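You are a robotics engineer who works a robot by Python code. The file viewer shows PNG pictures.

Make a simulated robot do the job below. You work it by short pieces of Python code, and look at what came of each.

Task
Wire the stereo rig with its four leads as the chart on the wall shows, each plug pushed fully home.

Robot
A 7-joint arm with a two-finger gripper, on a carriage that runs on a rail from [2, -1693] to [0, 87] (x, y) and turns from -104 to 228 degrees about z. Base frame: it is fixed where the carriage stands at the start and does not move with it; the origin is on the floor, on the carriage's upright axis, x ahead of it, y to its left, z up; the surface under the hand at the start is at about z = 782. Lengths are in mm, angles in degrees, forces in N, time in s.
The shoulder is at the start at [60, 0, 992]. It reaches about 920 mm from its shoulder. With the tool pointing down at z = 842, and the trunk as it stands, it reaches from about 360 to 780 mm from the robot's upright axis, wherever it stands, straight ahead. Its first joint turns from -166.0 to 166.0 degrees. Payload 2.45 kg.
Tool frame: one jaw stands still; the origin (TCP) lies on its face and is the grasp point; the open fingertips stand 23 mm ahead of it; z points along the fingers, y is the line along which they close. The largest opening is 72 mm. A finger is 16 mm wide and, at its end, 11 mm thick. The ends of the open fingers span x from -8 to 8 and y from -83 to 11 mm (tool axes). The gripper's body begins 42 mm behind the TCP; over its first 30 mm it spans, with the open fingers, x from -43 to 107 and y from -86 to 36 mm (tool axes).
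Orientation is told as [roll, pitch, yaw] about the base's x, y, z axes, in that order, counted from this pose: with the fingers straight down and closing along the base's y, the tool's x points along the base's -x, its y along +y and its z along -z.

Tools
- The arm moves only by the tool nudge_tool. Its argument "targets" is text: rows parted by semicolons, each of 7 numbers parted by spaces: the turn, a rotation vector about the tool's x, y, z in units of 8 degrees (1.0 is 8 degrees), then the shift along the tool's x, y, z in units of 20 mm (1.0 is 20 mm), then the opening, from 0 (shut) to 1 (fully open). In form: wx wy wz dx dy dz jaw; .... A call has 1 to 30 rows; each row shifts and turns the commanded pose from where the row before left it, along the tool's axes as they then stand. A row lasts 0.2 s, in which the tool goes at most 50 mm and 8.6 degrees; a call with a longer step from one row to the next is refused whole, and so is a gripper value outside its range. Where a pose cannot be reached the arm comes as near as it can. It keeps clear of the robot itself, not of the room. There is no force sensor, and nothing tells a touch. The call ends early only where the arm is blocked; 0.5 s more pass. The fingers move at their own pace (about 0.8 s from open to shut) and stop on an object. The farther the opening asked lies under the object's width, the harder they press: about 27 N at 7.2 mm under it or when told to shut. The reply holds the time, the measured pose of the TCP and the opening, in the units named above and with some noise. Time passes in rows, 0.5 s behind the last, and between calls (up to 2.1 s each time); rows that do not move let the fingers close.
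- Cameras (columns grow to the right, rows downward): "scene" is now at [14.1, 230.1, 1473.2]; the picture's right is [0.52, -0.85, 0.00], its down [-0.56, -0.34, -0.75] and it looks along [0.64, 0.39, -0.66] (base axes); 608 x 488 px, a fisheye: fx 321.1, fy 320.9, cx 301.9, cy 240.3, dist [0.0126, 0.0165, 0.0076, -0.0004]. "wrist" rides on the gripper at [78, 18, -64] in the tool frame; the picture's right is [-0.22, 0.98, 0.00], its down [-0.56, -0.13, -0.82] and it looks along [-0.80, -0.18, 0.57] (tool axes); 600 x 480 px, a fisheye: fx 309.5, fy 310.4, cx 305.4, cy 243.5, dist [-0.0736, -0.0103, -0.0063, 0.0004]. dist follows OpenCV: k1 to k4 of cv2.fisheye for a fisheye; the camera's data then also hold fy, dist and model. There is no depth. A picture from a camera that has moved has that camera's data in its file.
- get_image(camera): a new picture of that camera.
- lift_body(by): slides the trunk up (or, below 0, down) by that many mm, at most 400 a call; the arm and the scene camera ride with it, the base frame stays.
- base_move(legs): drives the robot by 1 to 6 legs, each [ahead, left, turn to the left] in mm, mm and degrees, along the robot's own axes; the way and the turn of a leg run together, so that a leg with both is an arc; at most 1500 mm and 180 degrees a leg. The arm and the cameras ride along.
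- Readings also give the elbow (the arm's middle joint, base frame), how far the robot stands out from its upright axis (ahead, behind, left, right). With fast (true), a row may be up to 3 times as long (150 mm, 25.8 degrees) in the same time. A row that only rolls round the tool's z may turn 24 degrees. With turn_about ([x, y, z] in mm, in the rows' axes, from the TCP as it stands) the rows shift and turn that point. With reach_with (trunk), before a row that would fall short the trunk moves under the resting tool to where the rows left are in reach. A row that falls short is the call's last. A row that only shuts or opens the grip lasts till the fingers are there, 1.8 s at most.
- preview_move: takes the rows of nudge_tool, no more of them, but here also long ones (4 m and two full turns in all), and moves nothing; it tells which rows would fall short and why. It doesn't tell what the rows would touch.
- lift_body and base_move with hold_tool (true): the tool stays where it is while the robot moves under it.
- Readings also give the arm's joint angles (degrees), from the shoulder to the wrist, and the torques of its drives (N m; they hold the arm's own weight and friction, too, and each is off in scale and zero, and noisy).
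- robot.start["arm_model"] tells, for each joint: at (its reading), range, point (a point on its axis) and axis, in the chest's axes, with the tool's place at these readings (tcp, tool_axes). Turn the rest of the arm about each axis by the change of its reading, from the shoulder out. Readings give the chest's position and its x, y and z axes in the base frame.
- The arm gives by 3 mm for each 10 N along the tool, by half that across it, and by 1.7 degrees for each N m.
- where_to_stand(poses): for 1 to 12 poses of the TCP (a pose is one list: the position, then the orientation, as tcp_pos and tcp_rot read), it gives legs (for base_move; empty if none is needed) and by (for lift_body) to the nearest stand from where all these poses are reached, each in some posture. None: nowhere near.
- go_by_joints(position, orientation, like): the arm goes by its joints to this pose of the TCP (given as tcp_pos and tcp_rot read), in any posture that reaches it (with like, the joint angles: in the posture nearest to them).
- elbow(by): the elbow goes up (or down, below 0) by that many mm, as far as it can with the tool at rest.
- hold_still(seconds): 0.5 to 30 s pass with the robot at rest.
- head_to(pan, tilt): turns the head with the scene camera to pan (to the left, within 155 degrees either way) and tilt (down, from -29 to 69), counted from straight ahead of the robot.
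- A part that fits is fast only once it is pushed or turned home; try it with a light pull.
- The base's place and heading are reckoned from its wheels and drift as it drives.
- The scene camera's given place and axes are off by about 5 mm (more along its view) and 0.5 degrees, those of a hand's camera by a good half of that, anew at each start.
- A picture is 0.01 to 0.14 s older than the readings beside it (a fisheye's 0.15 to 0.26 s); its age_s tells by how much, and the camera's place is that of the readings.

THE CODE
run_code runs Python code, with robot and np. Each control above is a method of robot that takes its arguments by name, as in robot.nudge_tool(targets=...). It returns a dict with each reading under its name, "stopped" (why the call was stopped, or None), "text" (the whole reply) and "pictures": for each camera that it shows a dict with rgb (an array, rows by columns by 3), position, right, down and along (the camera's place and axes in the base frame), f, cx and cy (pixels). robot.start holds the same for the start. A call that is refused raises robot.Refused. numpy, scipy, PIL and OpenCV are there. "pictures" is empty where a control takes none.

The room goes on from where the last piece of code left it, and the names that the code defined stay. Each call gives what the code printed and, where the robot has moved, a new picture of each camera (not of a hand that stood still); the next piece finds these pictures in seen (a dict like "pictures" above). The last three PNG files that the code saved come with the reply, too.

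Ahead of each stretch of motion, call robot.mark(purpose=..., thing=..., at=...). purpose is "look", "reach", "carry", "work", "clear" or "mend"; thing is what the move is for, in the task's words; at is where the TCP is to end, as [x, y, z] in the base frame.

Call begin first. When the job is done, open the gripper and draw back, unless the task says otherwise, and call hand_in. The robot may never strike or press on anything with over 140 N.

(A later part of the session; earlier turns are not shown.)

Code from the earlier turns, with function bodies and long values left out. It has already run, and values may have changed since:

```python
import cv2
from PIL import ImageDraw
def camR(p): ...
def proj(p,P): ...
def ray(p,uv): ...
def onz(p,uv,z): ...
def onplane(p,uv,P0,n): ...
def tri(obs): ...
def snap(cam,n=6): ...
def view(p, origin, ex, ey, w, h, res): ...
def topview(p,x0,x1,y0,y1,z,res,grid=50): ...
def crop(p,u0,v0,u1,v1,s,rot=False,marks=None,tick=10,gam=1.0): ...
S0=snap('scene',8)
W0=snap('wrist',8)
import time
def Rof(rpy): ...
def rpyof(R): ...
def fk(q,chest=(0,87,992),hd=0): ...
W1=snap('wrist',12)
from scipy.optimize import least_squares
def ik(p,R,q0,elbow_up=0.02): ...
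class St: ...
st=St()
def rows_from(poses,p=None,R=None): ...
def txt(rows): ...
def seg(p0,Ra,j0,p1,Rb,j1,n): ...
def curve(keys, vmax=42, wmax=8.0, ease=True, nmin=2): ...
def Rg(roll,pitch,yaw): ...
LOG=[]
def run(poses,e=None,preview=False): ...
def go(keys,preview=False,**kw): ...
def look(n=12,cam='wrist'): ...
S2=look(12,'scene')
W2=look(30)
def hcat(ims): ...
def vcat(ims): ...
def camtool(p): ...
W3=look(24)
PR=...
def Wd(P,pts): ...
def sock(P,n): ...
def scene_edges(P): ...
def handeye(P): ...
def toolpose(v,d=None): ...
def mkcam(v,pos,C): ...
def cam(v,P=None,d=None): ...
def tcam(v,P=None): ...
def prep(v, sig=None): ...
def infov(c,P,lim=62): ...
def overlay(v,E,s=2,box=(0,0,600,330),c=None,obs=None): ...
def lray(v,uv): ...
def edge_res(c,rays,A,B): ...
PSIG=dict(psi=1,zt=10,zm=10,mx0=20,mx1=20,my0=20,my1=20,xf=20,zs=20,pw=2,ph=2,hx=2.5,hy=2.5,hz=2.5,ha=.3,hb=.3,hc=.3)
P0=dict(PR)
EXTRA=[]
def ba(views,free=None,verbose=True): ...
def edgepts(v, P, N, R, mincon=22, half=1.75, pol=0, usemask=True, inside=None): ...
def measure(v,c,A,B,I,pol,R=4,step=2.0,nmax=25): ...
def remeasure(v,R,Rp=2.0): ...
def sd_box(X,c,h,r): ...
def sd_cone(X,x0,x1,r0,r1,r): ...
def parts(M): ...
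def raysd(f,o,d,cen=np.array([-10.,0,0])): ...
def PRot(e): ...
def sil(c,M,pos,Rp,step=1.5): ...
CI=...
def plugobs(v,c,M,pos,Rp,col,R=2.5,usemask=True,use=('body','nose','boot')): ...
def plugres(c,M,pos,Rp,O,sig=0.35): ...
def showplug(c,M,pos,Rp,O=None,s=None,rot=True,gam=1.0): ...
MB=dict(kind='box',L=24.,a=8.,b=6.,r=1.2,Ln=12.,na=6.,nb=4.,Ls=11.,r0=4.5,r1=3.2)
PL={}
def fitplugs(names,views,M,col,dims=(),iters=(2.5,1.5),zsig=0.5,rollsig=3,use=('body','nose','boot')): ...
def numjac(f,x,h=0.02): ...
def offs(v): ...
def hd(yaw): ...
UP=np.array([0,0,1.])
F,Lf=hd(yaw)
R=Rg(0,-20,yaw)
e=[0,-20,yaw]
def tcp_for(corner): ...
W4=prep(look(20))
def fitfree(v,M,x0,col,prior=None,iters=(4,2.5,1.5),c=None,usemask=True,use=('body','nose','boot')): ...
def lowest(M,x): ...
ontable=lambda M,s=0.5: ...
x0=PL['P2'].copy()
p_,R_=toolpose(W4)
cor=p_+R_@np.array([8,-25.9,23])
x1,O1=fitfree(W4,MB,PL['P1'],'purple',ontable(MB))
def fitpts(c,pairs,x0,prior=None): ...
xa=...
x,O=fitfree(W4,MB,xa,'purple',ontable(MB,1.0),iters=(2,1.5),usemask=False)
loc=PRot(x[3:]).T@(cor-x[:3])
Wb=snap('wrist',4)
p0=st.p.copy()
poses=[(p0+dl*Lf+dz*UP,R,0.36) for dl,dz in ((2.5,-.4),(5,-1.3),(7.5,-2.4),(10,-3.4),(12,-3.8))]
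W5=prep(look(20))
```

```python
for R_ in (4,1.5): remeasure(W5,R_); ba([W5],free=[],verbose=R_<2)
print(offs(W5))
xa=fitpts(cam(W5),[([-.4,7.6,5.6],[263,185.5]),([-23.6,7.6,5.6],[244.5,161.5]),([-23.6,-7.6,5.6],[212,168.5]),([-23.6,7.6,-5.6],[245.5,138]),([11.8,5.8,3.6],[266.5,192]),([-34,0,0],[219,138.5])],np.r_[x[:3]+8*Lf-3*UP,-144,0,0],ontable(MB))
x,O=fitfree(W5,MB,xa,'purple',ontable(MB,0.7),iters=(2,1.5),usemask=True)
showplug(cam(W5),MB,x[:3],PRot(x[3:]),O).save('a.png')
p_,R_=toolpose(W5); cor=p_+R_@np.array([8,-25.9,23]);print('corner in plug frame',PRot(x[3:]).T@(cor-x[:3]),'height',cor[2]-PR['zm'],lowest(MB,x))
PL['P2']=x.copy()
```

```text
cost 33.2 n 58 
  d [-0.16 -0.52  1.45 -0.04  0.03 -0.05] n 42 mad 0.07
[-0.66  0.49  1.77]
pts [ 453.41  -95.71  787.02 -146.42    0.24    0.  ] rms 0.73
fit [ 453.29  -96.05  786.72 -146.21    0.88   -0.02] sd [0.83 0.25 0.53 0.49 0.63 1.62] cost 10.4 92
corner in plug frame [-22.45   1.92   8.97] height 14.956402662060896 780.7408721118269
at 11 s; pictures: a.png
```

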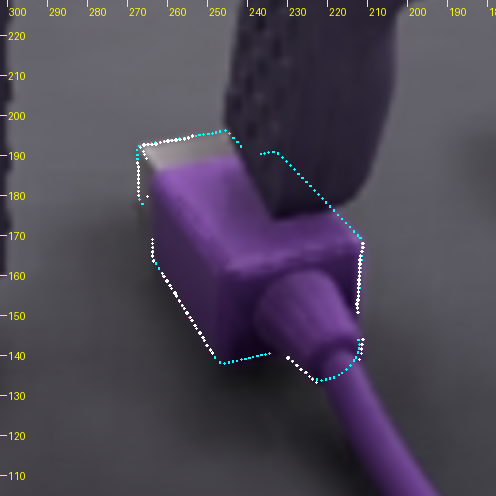

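```python
def add_landmark(name,x,M,col,views,R=2.0,rest=True,usemask=True):
    ks=['%s_%d'%(name,i) for i in range(6)]
    for k,val,s in zip(ks,x,(10,10,10,10,1.5,2 if M['kind']=='box' else .1)): PR[k]=float(val); P0[k]=float(val); PSIG[k]=s
    if rest: P0[ks[4]]=0.; P0[ks[5]]=float(np.round(x[5]/90)*90)
    O=[]
    for v in views:
        c=cam(v); xx=np.array(x,float)
        O.append(plugobs(v,c,M,xx[:3],PRot(xx[3:]),col,R=R,usemask=usemask,use=('body','boot')))
    def g(P,D):
        y=np.array([P[k] for k in ks]); Rp=PRot(y[3:]); res=[[(lowest(M,y)-P['zm'])/0.4] if rest else []]
        for v,o in zip(views,O): res.append(plugres(cam(v,P,D.get(id(v))),M,y[:3],Rp,o))
        return np.concatenate(res)
    g.name=name; g.ks=ks; EXTRA.append(g); return g
def drop_landmarks():
    for g in list(EXTRA):
        for k in g.ks: PSIG.pop(k,None)
        EXTRA.remove(g)
def getlm(g): return np.array([PR[k] for k in g.ks])
VS=[W0,W1,W2,W3,W4,W5]
t=time.time()
g1=add_landmark('P1',PL['P1'],MB,'purple',[W2,W3,W4,W5],R=2.5)
s=ba(VS); print(time.time()-t)
y=getlm(g1); hcat([showplug(cam(v),MB,y[:3],PRot(y[3:]),s=5) for v in (W3,W4,W5)]).save('a.png')
print([offs(v) for v in VS[2:]])
```

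```text
cost 253.0 n 1255 psi=-0.08(0.17) zt=780.37(1.03) zm=780.42(0.53) mx0=287.84(0.71) mx1=615.42(0.81) my0=-183.68(1.12) my1=712.80(1.53) xf=695.91(1.14) zs=825.82(0.92) pw=14.23(0.06) ph=12.04(0.06) hx=1.70(0.54) hy=0.19(0.33) hz=-3.25(0.54) ha=-0.42(0.08) hb=0.00(0.07) hc=-0.24(0.16) yLAS=682.98(1.65) yLEFT=513.37(1.35) yB=353.62(1.17) yL=294.00(1.13) y24=233.74(1.12) yA=173.94(1.14) yRIGHT=15.00(1.35) yOUT=-166.32(1.77) dLAS=-0.18(0.22) zLAS=-0.11(0.22) dLEFT=0.07(0.19) zLEFT=-0.12(0.21) dRIGHT=-0.05(0.23) zRIGHT=-0.24(0.25) dOUT=-0.16(0.23) zOUT=0.13(0.21) P1_0=424.61(0.57) P1_1=-46.28(0.35) P1_2=789.01(0.45) P1_3=-143.47(0.39) P1_4=-0.47(0.33) P1_5=91.79(0.64)
  d [ 1.91 -2.94 -0.01 -0.01  0.02 -0.22] n 208 mad 0.1
  d [  1.86 -14.51  -0.67  -0.08   0.03  -0.22] n 232 mad 0.09
  d [-0.59  0.79 -0.66  0.06  0.11  0.18] n 231 mad 0.08
  d [ 0.27 -0.19  0.23 -0.1   0.02  0.03] n 43 mad 0.04
  d [-0.18  0.29 -0.17 -0.06 -0.06 -0.05] n 43 mad 0.08
  d [ 0.18 -0.87  0.69 -0.01  0.07 -0.05] n 42 mad 0.08
24.53533363342285
[array([-1.16,  1.1 , -0.29]), array([-0.36,  0.16,  0.01]), array([-1.02,  1.3 ,  0.52]), array([-0.32,  0.14,  1.01])]
at 11 s; pictures: a.png
```

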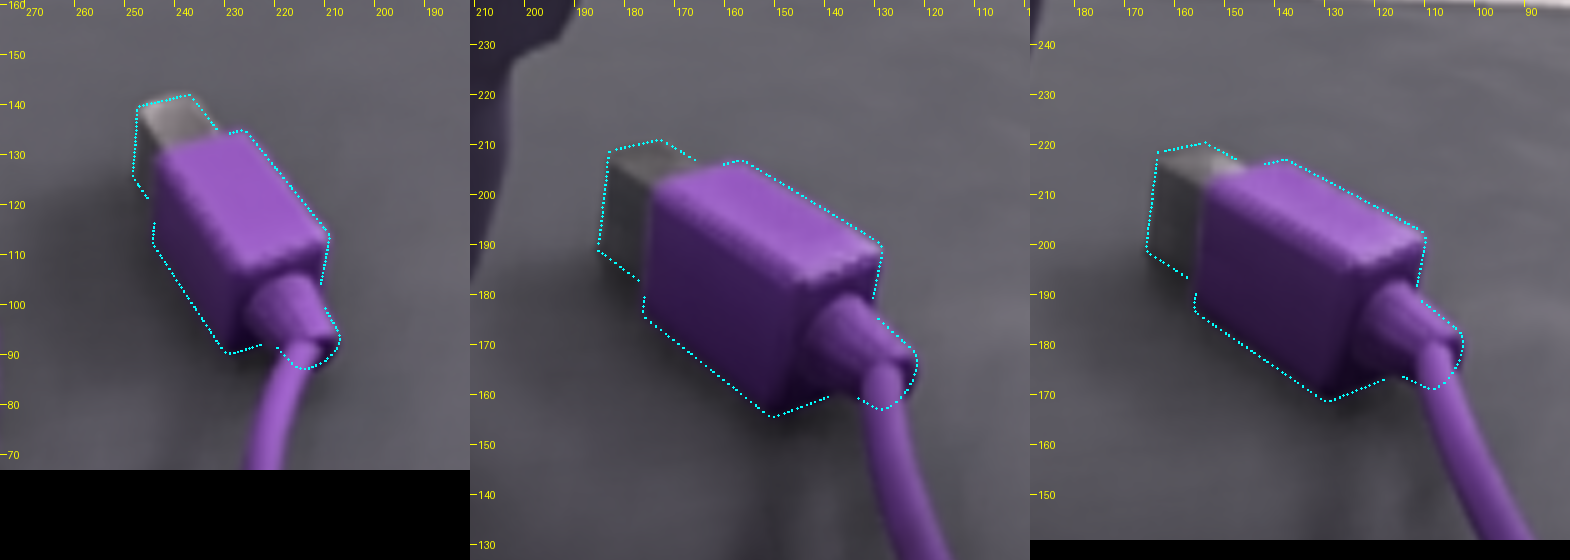

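```python
drop_landmarks()
x,O=fitfree(W5,MB,PL['P2'],'purple',ontable(MB,0.5),iters=(2,1.5)); PL['P2']=x.copy()
PITCH=-20
def grasp_pose(x,M,gap=1.5,clear=1.5,station=-20,pitch=PITCH,half=None):
    F,Lf=hd(x[3]); R=Rg(0,pitch,x[3]); half=M['a'] if half is None else half
    corner=np.r_[x[:2],PR['zm']+clear]+station*F+(half+gap)*Lf
    return corner-R@np.array([8,0,23.]),[0,pitch,float(x[3])]
g,e=grasp_pose(x,MB); off=offs(W5)*0.7; print(g,e,st.p)
robot.mark(purpose="reach",thing="first plug of the purple lead",at=[float(a) for a in g])
F,Lf=hd(x[3])
r=go([(st.p+(g-off-st.p)*np.array([.5,.5,0])+1.5*UP,e,0.36),(g-off+11*UP,e,0.36)],vmax=8)
W6=prep(look(16))
for R_ in (4,1.5): remeasure(W6,R_); ba([W6],free=[],verbose=R_<2)
print(offs(W6))
x,O=fitfree(W6,MB,PL['P2'],'purple',ontable(MB,0.5),iters=(3,1.5))
showplug(cam(W6),MB,x[:3],PRot(x[3:]),O).save('a.png')
```

```text
fit [ 454.68  -96.25  786.51 -146.05    0.92   -0.  ] sd [0.62 0.21 0.39 0.48 0.62 1.48] cost 9.4 89
[476.87 -92.77 806.27] [0, -20, -146.05076811872001] [ 488.85 -106.65  818.59]
t 12.2 stopped None tcp [476.7, -91.2, 817.3] [-0.1, -20.0, -145.7] grip 25.9
  cmd [477.09 -92.87 816.56] err [-0.39  1.67  0.74] rot err [0.08 0.05 0.32]
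  q [-8.8, 49.7, -36.3, 109.5, 4.4, 47.7, 99.7] tau [-1.25, -17.22, -3.39, -2.9, -0.31, 0.08, -0.2] elbow [388.4, 109.6, 1233.2] chest [0.7, 84.1, 992.5]
cost 30.6 n 60 
  d [ 0.02 -0.41  0.65 -0.02  0.02  0.04] n 44 mad 0.08
[-0.05  0.8   0.98]
fit [ 454.51  -95.96  786.61 -145.83    1.03    0.07] sd [ 6.67  4.83  2.3  10.32 13.73 18.93] cost 0.0 11
at 12 s; pictures: scene, wrist, a.png
```

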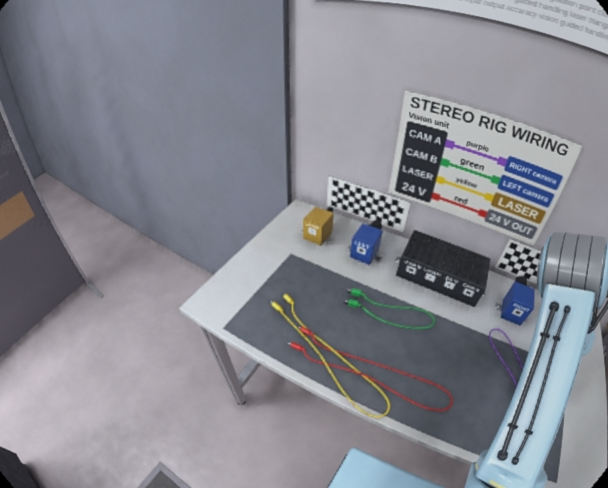

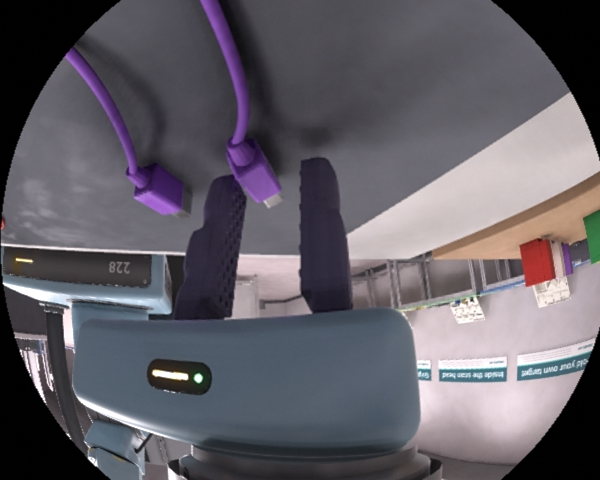

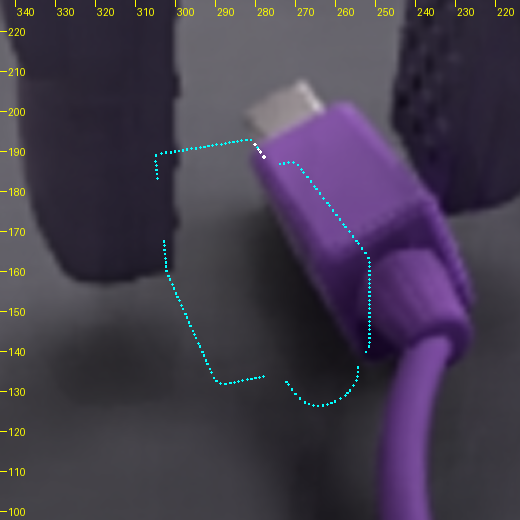

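```python
hcat([topview(cam(v),400,580,-125,-15,783,3.2,grid=25) for v in (W3,W4,W5,W6)]).save('a.png')
hcat([crop(v,120,0,330,220,3,rot=True,tick=20,gam=0.7) for v in (W4,W5)]).save('b.png')
xa=fitpts(cam(W6),[([-.4,7.6,5.6],[257.5,202]),([-.4,7.6,-5.6],[280,190]),([-23.6,7.6,-5.6],[261,166]),([-23.6,7.6,5.6],[236,177.5]),([-23.6,-7.6,5.6],[226,153]),([-23.6,-7.6,-5.6],[252,138.5]),([11.8,5.8,3.6],[268,207.3]),([11.8,5.8,-3.6],[282.3,199.8])],np.r_[450,-85,790,-145,0,70],ontable(MB))
x,O=fitfree(W6,MB,xa,'purple',ontable(MB,0.7),iters=(2,1.5),usemask=False)
p_,R_=toolpose(W6); cor=p_+R_@np.array([8,-25.9,23]);print('corner in plug frame',PRot(x[3:]).T@(cor-x[:3]),'height',cor[2]-PR['zm'],lowest(MB,x))
hcat([crop(W6,120,0,330,220,3,rot=True,tick=20,gam=0.7),showplug(cam(W6),MB,x[:3],PRot(x[3:]),O)]).save('c.png')
for l in LOG[-4:]: print(l[2]['joint torques'])
```

```text
pts [ 448.44  -87.04  789.6  -144.96   -0.63   71.56] rms 0.9
fit [ 451.41  -86.23  790.98 -145.61   -0.75   73.38] sd [0.76 0.26 0.39 0.38 0.5  0.68] cost 28.7 126
corner in plug frame [-17.56   0.46   7.06] height 12.791304967382075 781.5974194079598
[-0.94, -17.13, -2.75, -2.76, -0.21, 0.0, -0.28]
[-0.67, -17.33, -3.09, -2.97, -0.31, 0.13, -0.28]
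[-1.27, -17.92, -2.84, -2.72, -0.09, -0.09, -0.24]
[-1.25, -17.22, -3.39, -2.9, -0.31, 0.08, -0.2]
at 12 s; pictures: a.png, b.png, c.png
```

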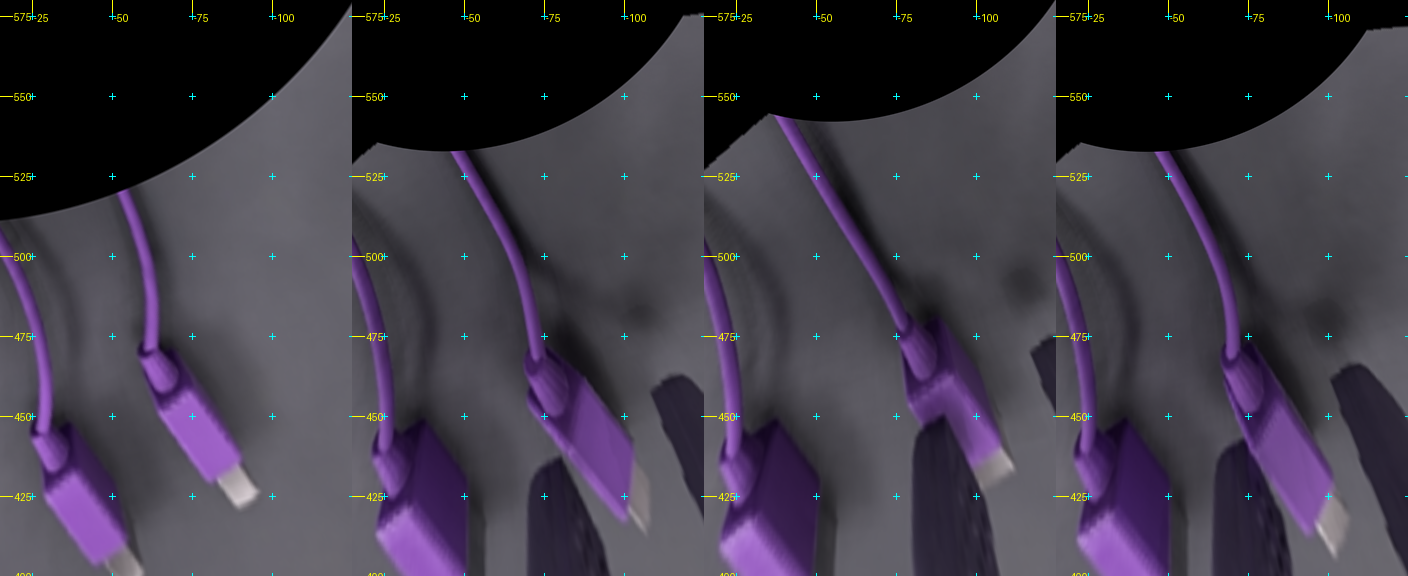

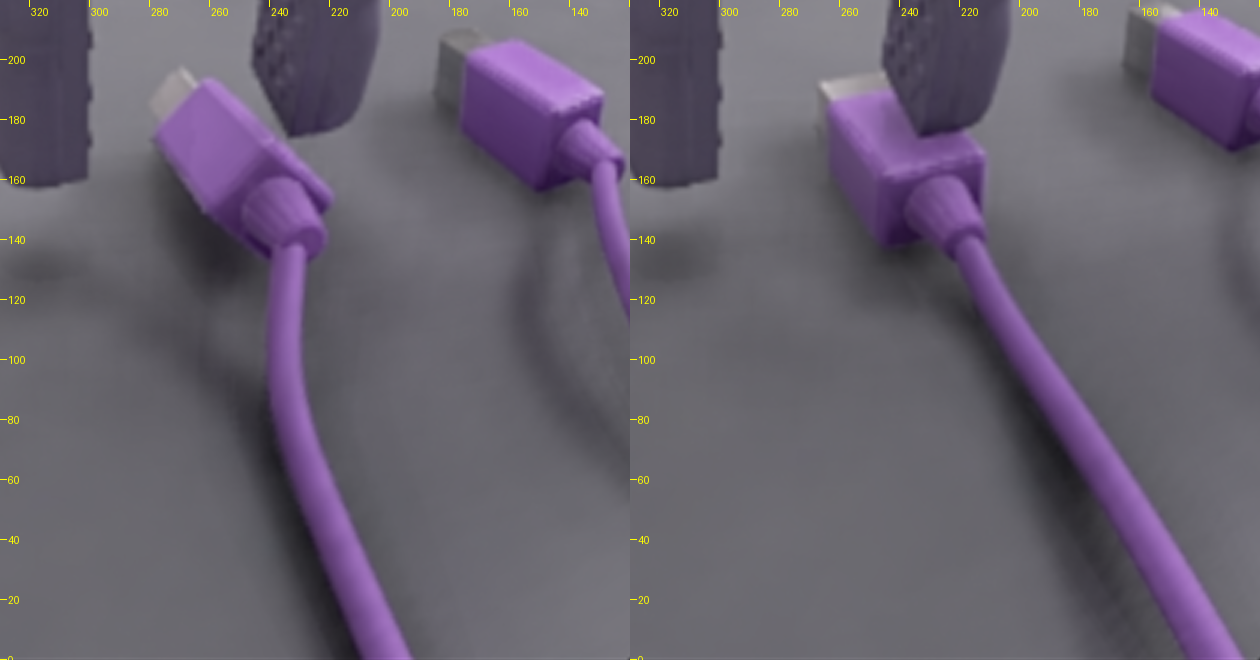

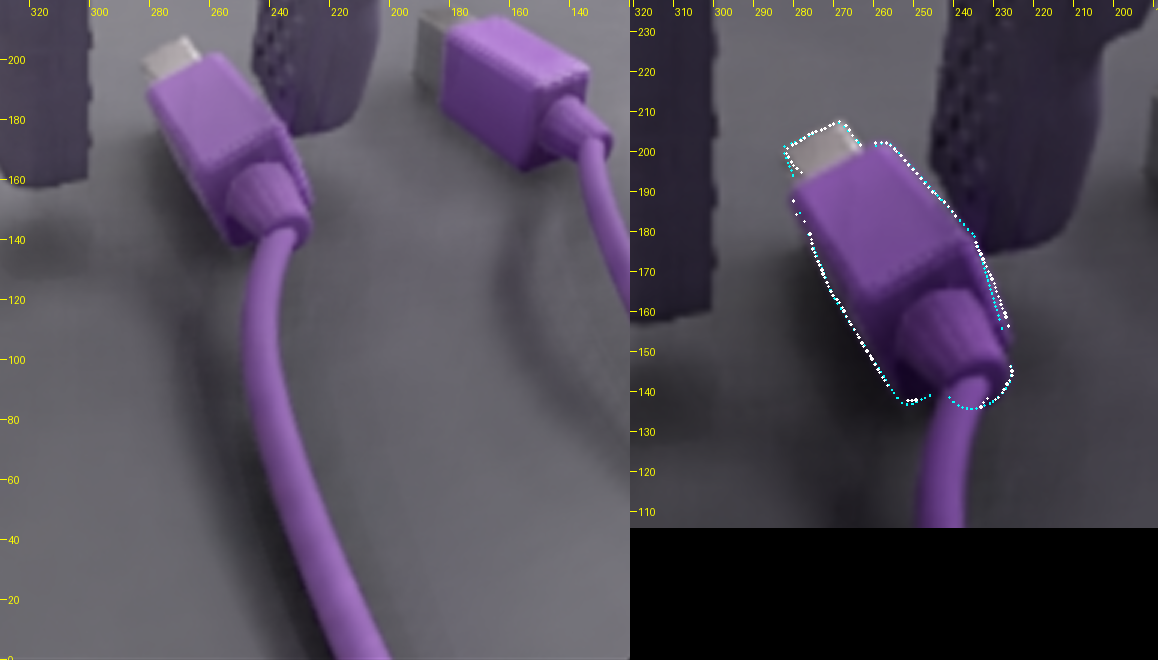

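```python
yaw=-145.3; F,Lf=hd(yaw); R=Rg(0,-20,yaw); e=[0,-20,yaw]
xm=(xa+x)/2; th=np.radians(90-xm[5])
piv=np.r_[xm[:2],PR['zm']]+(6*np.cos(th)-8*np.sin(th))*Lf     # left bottom edge, at the body's front face
off=np.array([-.3,.5,.5])
def tcpF(d,h): return piv-15.5*F+(0.8-d)*Lf+h*UP-R@np.array([8,0,23.])-off
path=[(-9,11.5,.36),(-3,10.5,.36),(0,10.5,.36),(3,12.5,.36),(6,14.3,.27),(10,15.8,.27),(14,16.4,.27),(18,16.0,.17),(21.5,15.2,.17),(23.5,14.6,.17),(24,17,.17),(24,21,.17),(24,21,.17),(24,21,.17)]
poses=[(tcpF(d,h),R,j) for d,h,j in path]; print(st.p,poses[0][0],poses[-1][0])
robot.mark(purpose="work",thing="roll the first purple plug onto its flat side",at=[float(a) for a in poses[-1][0]])
r=run(poses,e=e)
W7=prep(look(20))
crop(W7,170,20,400,240,4.5,rot=True,gam=.8).save('a.png')
```

```text
[477.09 -92.87 816.56] [470.72 -88.89 815.77] [451.94 -61.76 825.27]
t 15.2 stopped None tcp [450.2, -61.1, 825.7] [-0.1, -20.0, -145.2] grip 12.0
  cmd [451.94 -61.76 825.27] err [-1.74  0.66  0.43] rot err [0.08 0.05 0.07]
  q [-13.4, 46.4, -37.3, 116.4, 5.5, 44.3, 101.6] tau [-0.68, -16.25, -2.9, -2.56, -0.24, 0.18, -0.25] elbow [372.0, 136.3, 1249.5] chest [0.7, 84.1, 992.5]
at 15 s; pictures: scene, wrist, a.png
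```

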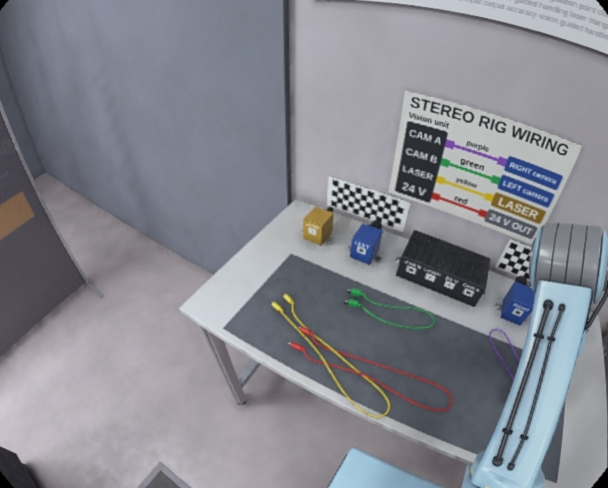

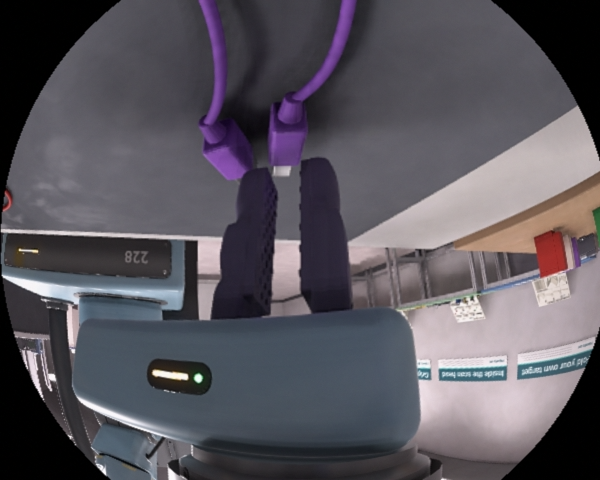

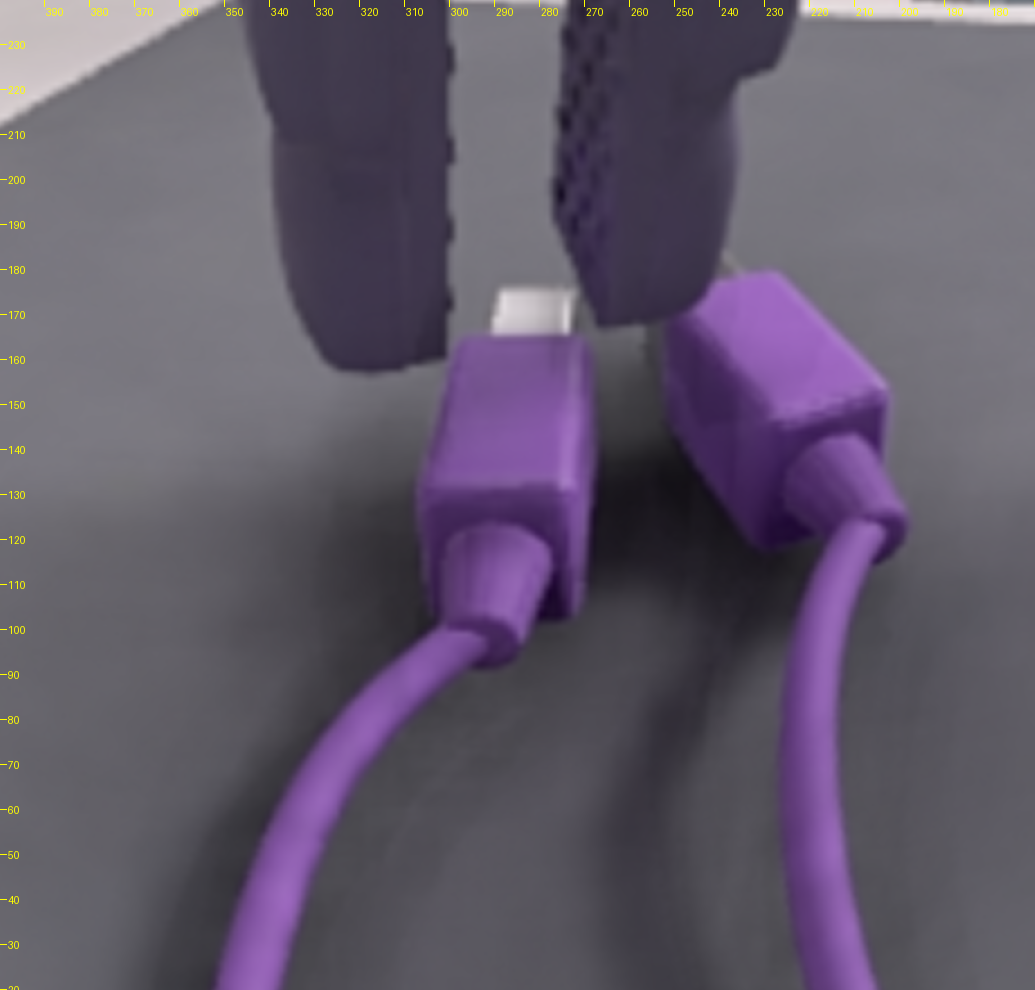

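```python
for R_ in (4,1.5): remeasure(W7,R_); ba([W7],free=[],verbose=R_<2)
print(offs(W7))
xa=fitpts(cam(W7),[([-.4,7.6,5.6],[271,165.3]),([-.4,7.6,-5.6],[298.5,165]),([-23.6,7.6,-5.6],[305.5,131]),([-23.6,7.6,5.6],[272,131]),([-23.6,-7.6,5.6],[272.5,103]),([11.8,5.8,3.6],[272.5,175.7]),([11.8,5.8,-3.6],[289.5,175.7]),([-34,0,0],[293,98.5])],np.r_[440,-65,789,-160,0,90],ontable(MB))
x,O=fitfree(W7,MB,xa,'purple',ontable(MB,2),iters=(2,1.5),usemask=False)
x1,O1=fitfree(W7,MB,PL['P1'],'purple',ontable(MB,2),iters=(3,1.5))
hcat([showplug(cam(W7),MB,x[:3],PRot(x[3:]),O),showplug(cam(W7),MB,x1[:3],PRot(x1[3:]),O1)]).save('a.png')
p_,R_=toolpose(W7); cor=p_+R_@np.array([8,0,23]);print('corner in plug frame',PRot(x[3:]).T@(cor-x[:3]),'height',cor[2]-PR['zm'],lowest(MB,x))
crop(S0,280,70,450,270,6).save('b.png'); crop(S2,400,215,530,360,7).save('c.png')
```

```text
cost 29.7 n 59 
  d [ 0.16 -0.34  0.16 -0.1  -0.02  0.04] n 43 mad 0.06
[-0.76  0.36  0.16]
pts [ 437.89  -61.17  788.77 -165.14   -0.77   90.  ] rms 0.89
fit [ 442.33  -59.22  791.39 -165.84    1.83   90.29] sd [0.61 0.21 0.4  0.28 0.51 0.46] cost 28.3 155
fit [ 425.18  -45.24  789.65 -144.09   -0.99   90.83] sd [0.83 0.21 0.6  0.5  0.79 1.26] cost 8.9 94
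corner in plug frame [-8.01  9.41 -4.47] height 20.657311957747766 783.4107394586771
at 15 s; pictures: a.png, b.png, c.png
```

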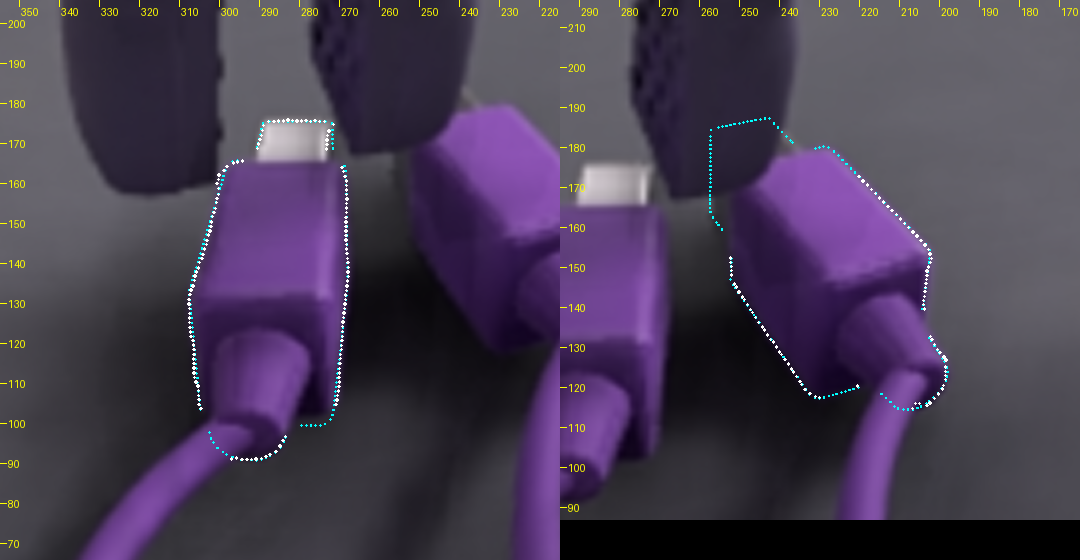

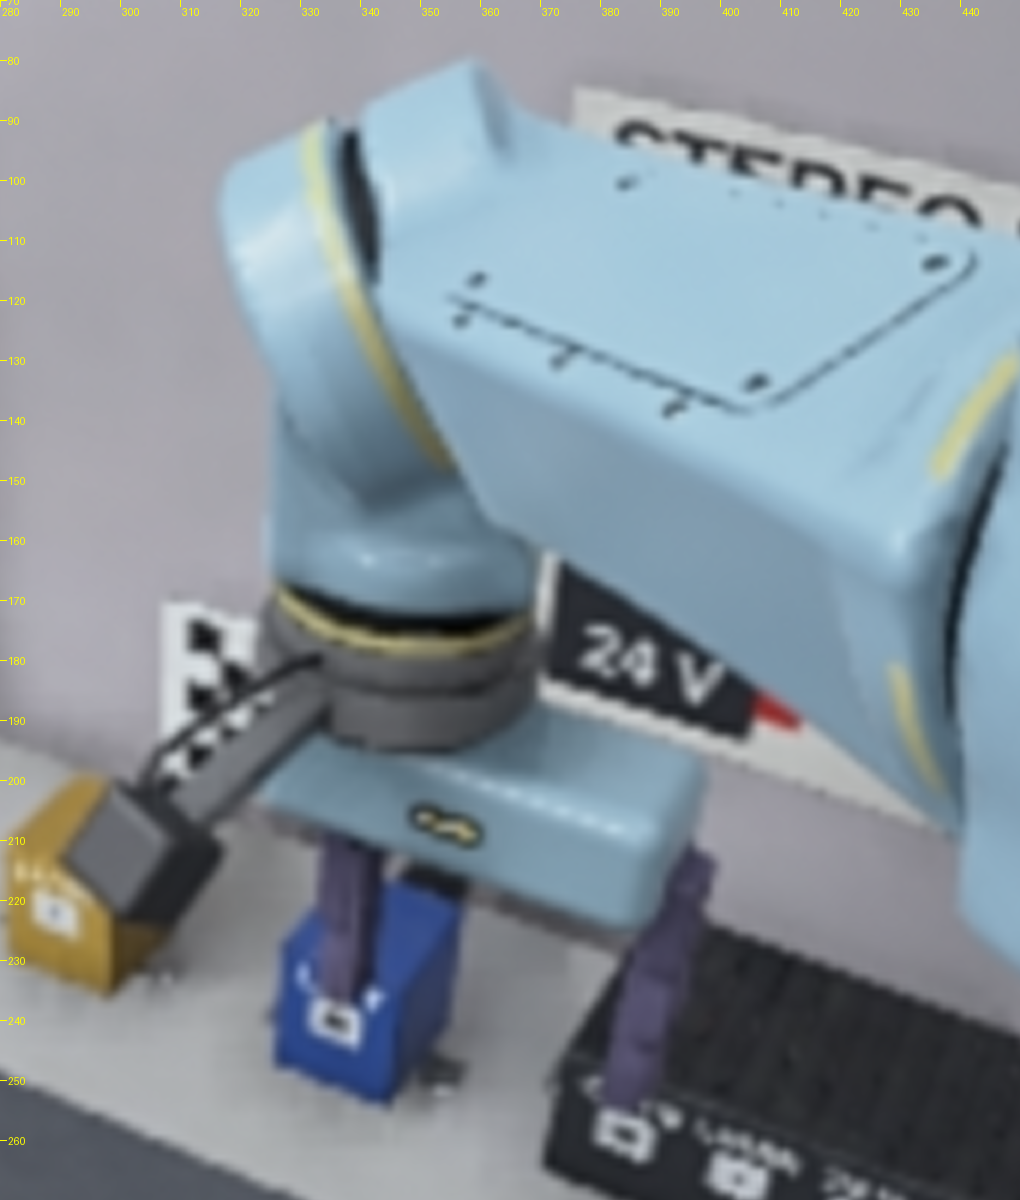

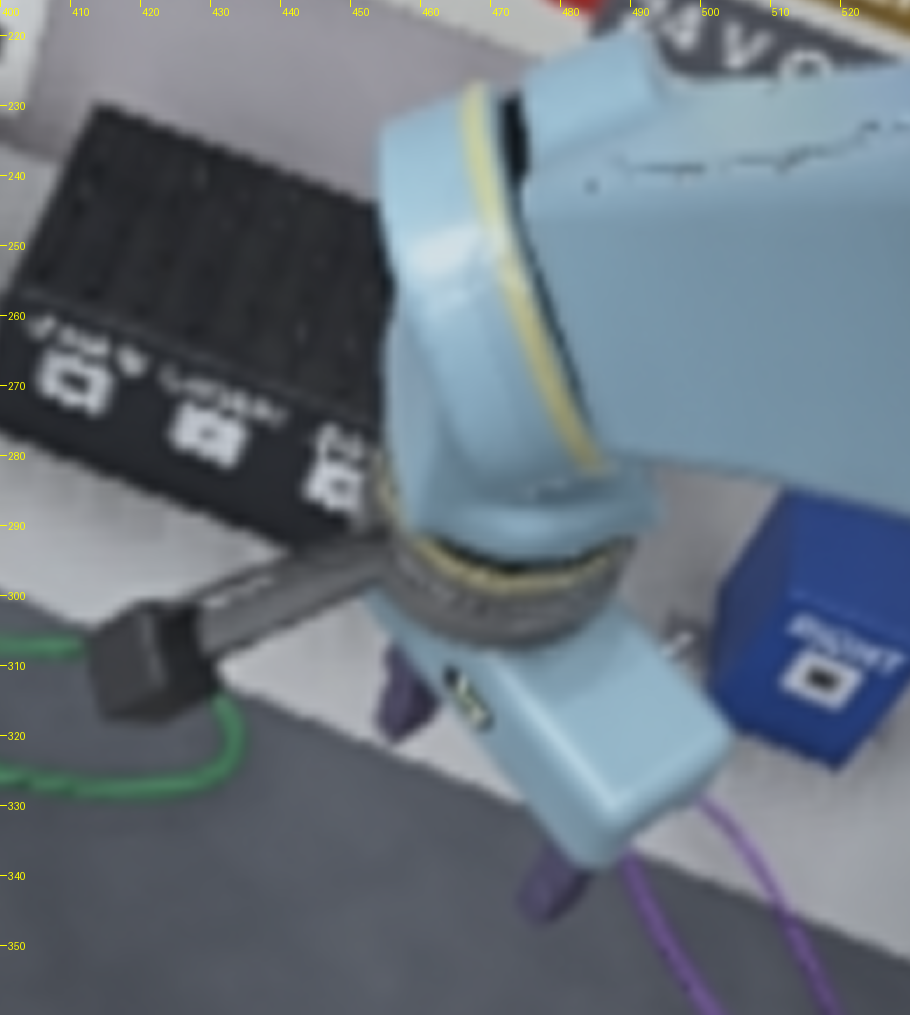

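```python
def cable_pts(v,z,col='purple',thr=25):
    c=cam(v); im=np.asarray(v['rgb'],float); ci=CI[col](im.reshape(-1,3)).reshape(im.shape[:2]); m=(ci>thr)&(v['mask']==0)
    vv,uu=np.nonzero(m); return onz(c,np.c_[uu,vv],z)
hcat([topview(cam(v),400,560,-110,0,787,4,grid=10) for v in (W3,W5,W7)]).save('a.png')
S7=look(20,'scene')
hcat([crop(S2,480,315,540,425,8),crop(S7,480,315,540,425,8)]).save('b.png')
topview(cam(W2),400,680,-110,110,783,3.5,grid=25).save('c.png')
```

```text
at 15 s; pictures: a.png, b.png, c.png
```

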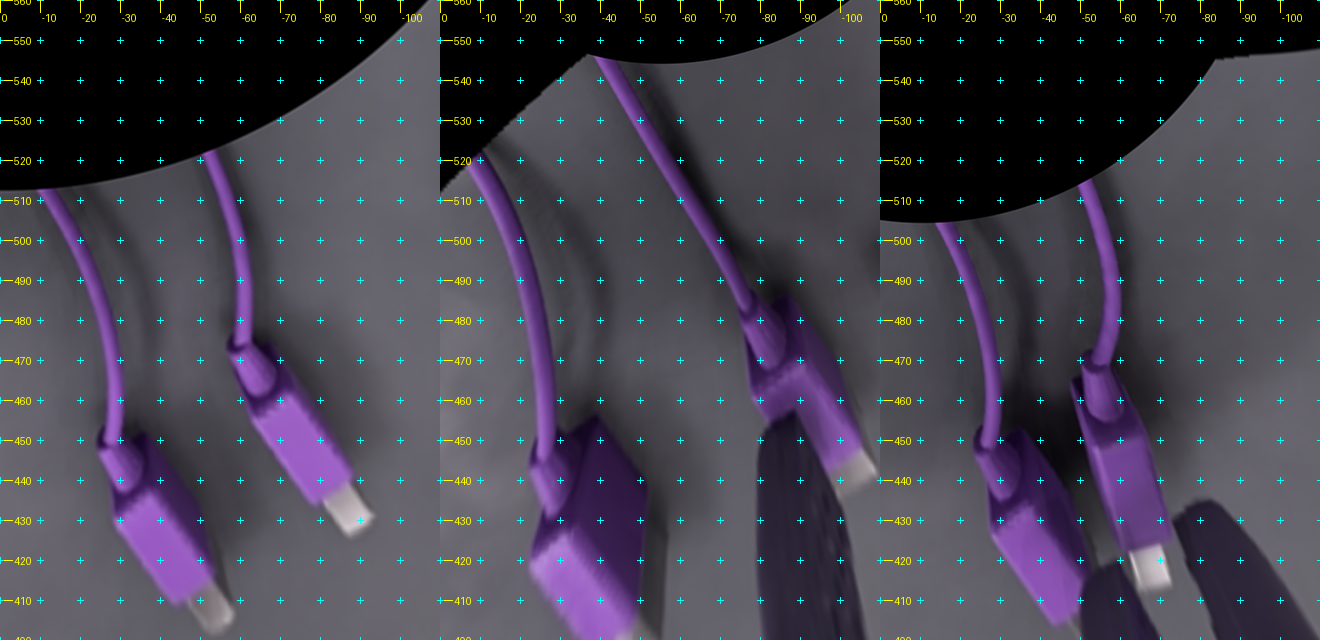

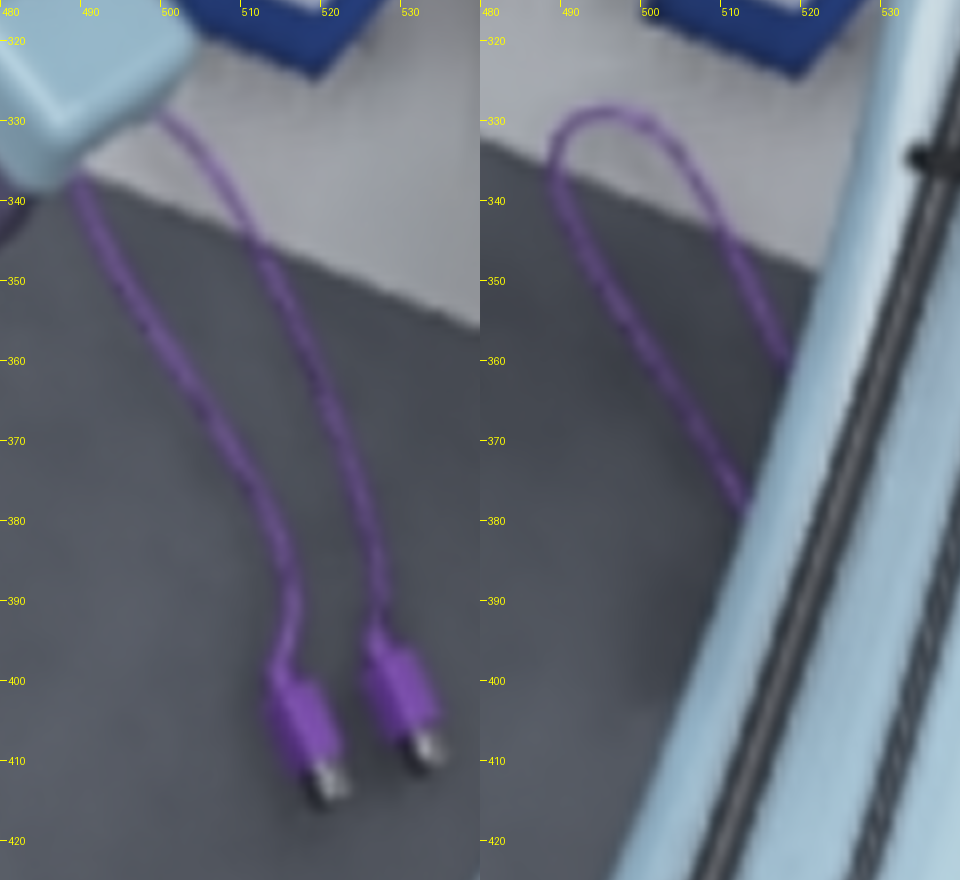

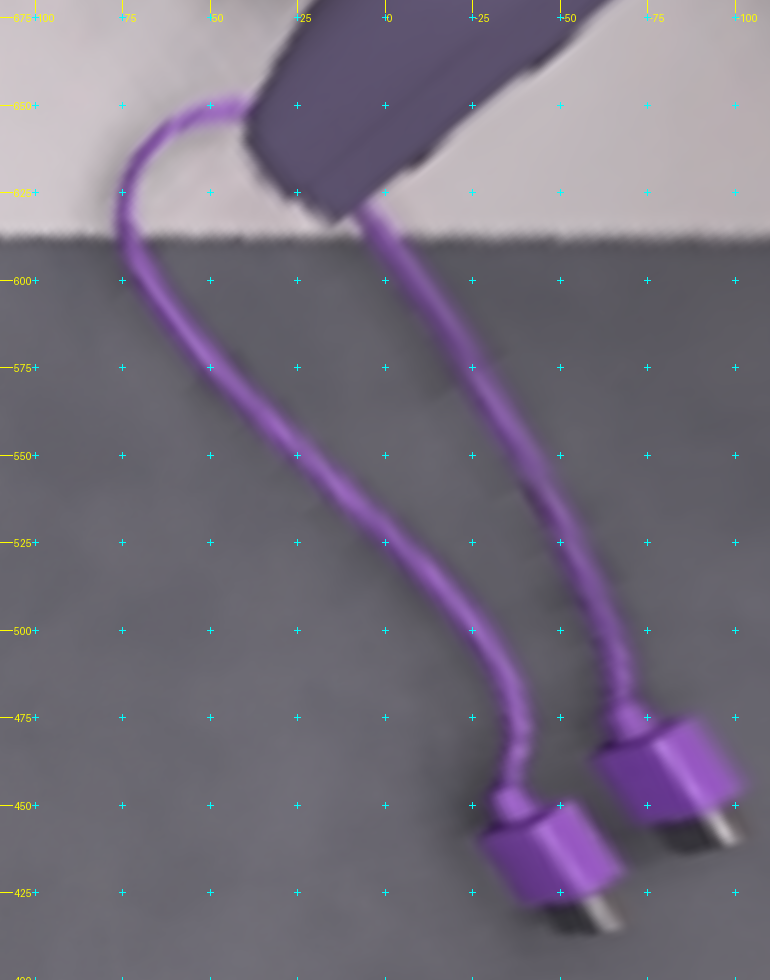

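```python
PL['P2']=xa.copy(); PL['P1']=np.array([424.6,-46.3,789,-143.5,0,90])
F2,L2=hd(xa[3]); F1,L1=hd(-143.5)
yaw=-148; F,Lf=hd(yaw); R=Rg(0,-20,yaw); e=[0,-20,yaw]
q=np.r_[xa[:2],PR['zm']]-19*F2-6*L2          # P2's right face, station -19
q9=np.r_[xa[:2],PR['zm']]-9*F2-6*L2
print('lateral of that point from P1 axis',(q-PL['P1'][:3])@L1,'front part ahead by',(q9-q)@Lf)
off=np.array([-.6,.5,.3])
def tcpM(d,h): return q+(d-0.8)*Lf+h*UP-R@np.array([8,-26,23.])-off
path=[(-3,21,.36),(-3,17,.36),(-3,12.5,.36),(-1,10.5,.36),(1,10,.36),(4,11.5,.36),(7,13.5,.36),(10.5,15.2,.36),(14.5,16.2,.36),(18.5,16.2,.36),(22,15.3,.36),(25.5,14.2,.36),(28,13.8,.36),(28.5,16,.36),(29,20,.36),(29,26,.36),(29,26,.36),(29,26,.36)]
poses=[(tcpM(d,h),R,j) for d,h,j in path]; poses=[((st.p+poses[0][0])/2+0.5*UP,Rg(0,-20,-146.6),.3)]+poses; print(st.p,poses[1][0],poses[-1][0])
robot.mark(purpose="mend",thing="roll the first purple plug onto its flat side",at=[float(a) for a in poses[-1][0]])
r=run(poses,e=e)
W8=prep(look(20))
crop(W8,150,20,380,240,4.5,rot=True,gam=.8).save('a.png')
```

```text
lateral of that point from P1 axis 21.29285773412498 front part ahead by -2.946905713185624
[451.94 -61.76 825.27] [467.38 -69.64 825.47] [484.34 -96.78 830.47]
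t 19.2 stopped None tcp [483.9, -95.5, 832.4] [0.2, -20.0, -148.0] grip 26.1
  cmd [484.34 -96.78 830.47] err [-0.44  1.28  1.93] rot err [-0.16 -0.1   0.07]
  q [-9.3, 49.4, -38.0, 107.4, 3.6, 51.6, 99.7] tau [-0.78, -17.34, -3.4, -3.25, -0.2, 0.19, -0.19] elbow [387.1, 114.7, 1232.8] chest [0.8, 84.1, 992.5]
at 19 s; pictures: scene, wrist, a.png
```

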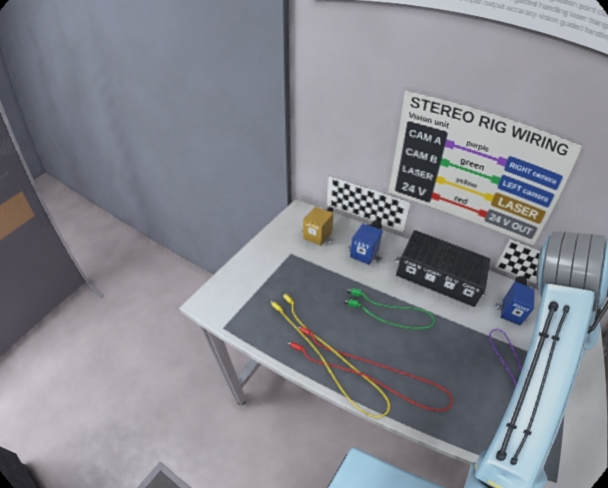

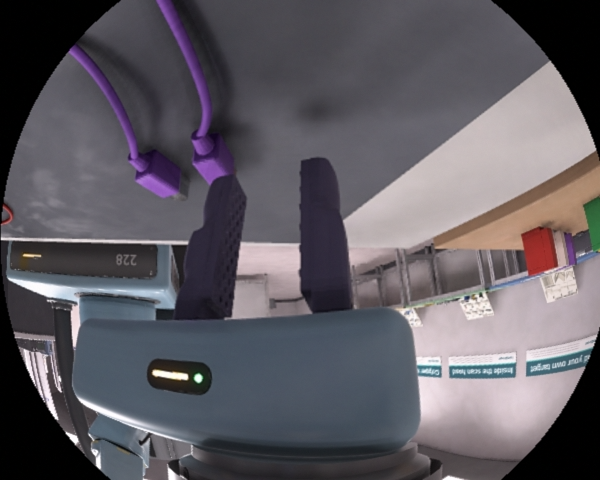

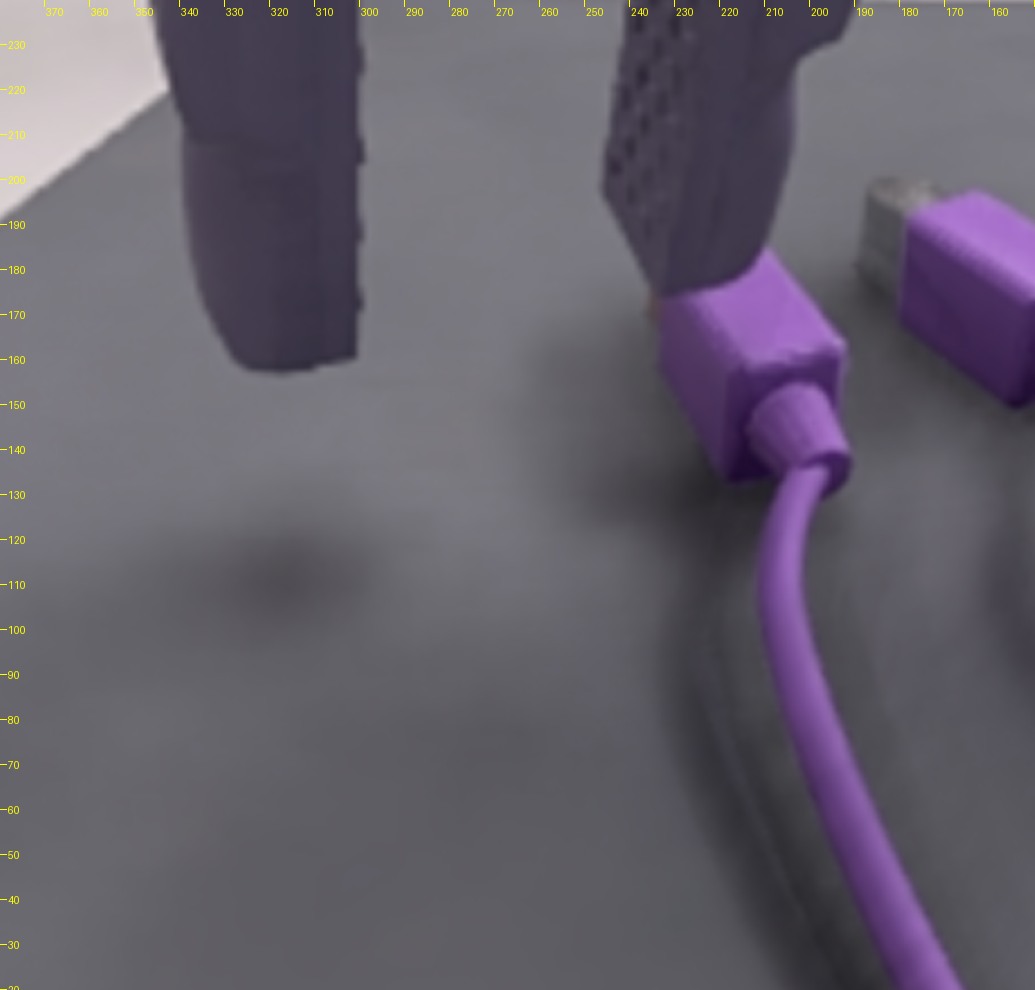

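```python
tc=tcam(W8)
for nm,uv in (('lower edge',[[390,307.5],[330,311],[270,316],[200,319],[130,320],[92,320.5]]),):
    print(nm,onz(tc,uv,-42))
for xr in (14,16,18,20):
    print(xr,onplane(tc,[[419,360],[420,410],[400,450],[300,447],[73,360],[74,388],[110,413],[178,377]],[xr,0,0],[1,0,0]).round(0).tolist())
def boxE(lo,hi):
    E={}; import itertools
    for ax in range(3):
        o=[i for i in range(3) if i!=ax]
        for a,b in itertools.product((0,1),(0,1)):
            A=np.zeros(3);A[o[0]]=(lo,hi)[a][o[0]];A[o[1]]=(lo,hi)[b][o[1]];B=A.copy();A[ax]=lo[ax];B[ax]=hi[ax];E[(ax,a,b)]=(A,B)
    return E
def drawtool(S,p,R,box,s,sh,items):
    im=crop(S,*box,s); d=ImageDraw.Draw(im)
    for col,pl in items:
        uv=proj(S,p+np.array(pl,float)@R.T)+sh; d.line([tuple(a) for a in (uv-np.array(box[:2]))*s],fill=col)
    return im
ring=lambda z,r:[[r*np.cos(a),r*np.sin(a),z] for a in np.linspace(0,2*np.pi,40)]
def items(g):
    it=[((255,0,0),[A,B]) for A,B in boxE([-30,-66,-74],[18,34,-42]).values()]
    it+=[((0,255,0),[A,B]) for A,B in boxE([-8,0,-42],[8,11,23]).values()]+[((0,255,0),[A,B]) for A,B in boxE([-8,-g-11,-42],[8,-g,23]).values()]
    it+=[((255,255,0),ring(z,r)) for z,r in ((-85,34),(-111,33))]+[((255,255,255),[[0,0,23],[0,0,-181.6]])]
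    it+=[((255,0,255),[A,B]) for A,B in boxE([68,0,-90],[107,36,-50]).values()]
    return it
drawtool(S0,W0['p0'],W0['R0'],(280,70,450,270),6,np.array([0,0]),items(72)).save('a.png')
drawtool(S2,W2['p0'],W2['R0'],(400,215,530,360),7,np.array([0,0]),items(54)).save('b.png')
for R_ in (4,1.5): remeasure(W8,R_); ba([W8],free=[],verbose=R_<2)
print(offs(W8))
xa=fitpts(cam(W8),[([-.4,7.6,5.6],[209.5,184]),([-23.6,7.6,-5.6],[215.5,158]),([-23.6,7.6,5.6],[192.5,163]),([-23.6,-7.6,-5.6],[217.5,133.5]),([-.4,-7.6,-5.6],[233,159]),([-34,0,0],[197.5,134.5])],np.r_[450,-78,789,-147,0,90],lambda y:[(lowest(MB,y)-PR['zm']-.4)/.3,y[4]/.7,(y[5]-90)/.7])
showplug(cam(W8),MB,xa[:3],PRot(xa[3:])).save('c.png'); PL['P2']=xa.copy()
```

```text
lower edge [[ 17.2   23.38 -42.  ]
 [ 19.31  10.47 -42.  ]
 [ 19.36  -2.85 -42.  ]
 [ 19.47 -20.95 -42.  ]
 [ 18.57 -46.99 -42.  ]
 [ 16.26 -70.73 -42.  ]]
14 [[14.0, 29.0, -54.0], [14.0, 28.0, -66.0], [14.0, 23.0, -74.0], [14.0, 3.0, -72.0], [14.0, -83.0, -58.0], [14.0, -81.0, -69.0], [14.0, -57.0, -73.0], [14.0, -30.0, -56.0]]
16 [[16.0, 28.0, -55.0], [16.0, 28.0, -66.0], [16.0, 23.0, -74.0], [16.0, 3.0, -72.0], [16.0, -80.0, -58.0], [16.0, -78.0, -69.0], [16.0, -54.0, -72.0], [16.0, -28.0, -57.0]]
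18 [[18.0, 28.0, -55.0], [18.0, 27.0, -66.0], [18.0, 23.0, -74.0], [18.0, 4.0, -71.0], [18.0, -77.0, -59.0], [18.0, -75.0, -69.0], [18.0, -52.0, -72.0], [18.0, -27.0, -57.0]]
20 [[20.0, 28.0, -55.0], [20.0, 27.0, -66.0], [20.0, 23.0, -74.0], [20.0, 4.0, -71.0], [20.0, -74.0, -59.0], [20.0, -72.0, -69.0], [20.0, -50.0, -72.0], [20.0, -25.0, -57.0]]
cost 29.7 n 58 
  d [ 0.15 -0.36 -0.   -0.12 -0.05  0.03] n 42 mad 0.06
[0.04 0.72 1.09]
pts [ 438.79  -72.24  788.94 -155.16   -0.47   90.34] rms 1.1
at 19 s; pictures: a.png, b.png, c.png
```

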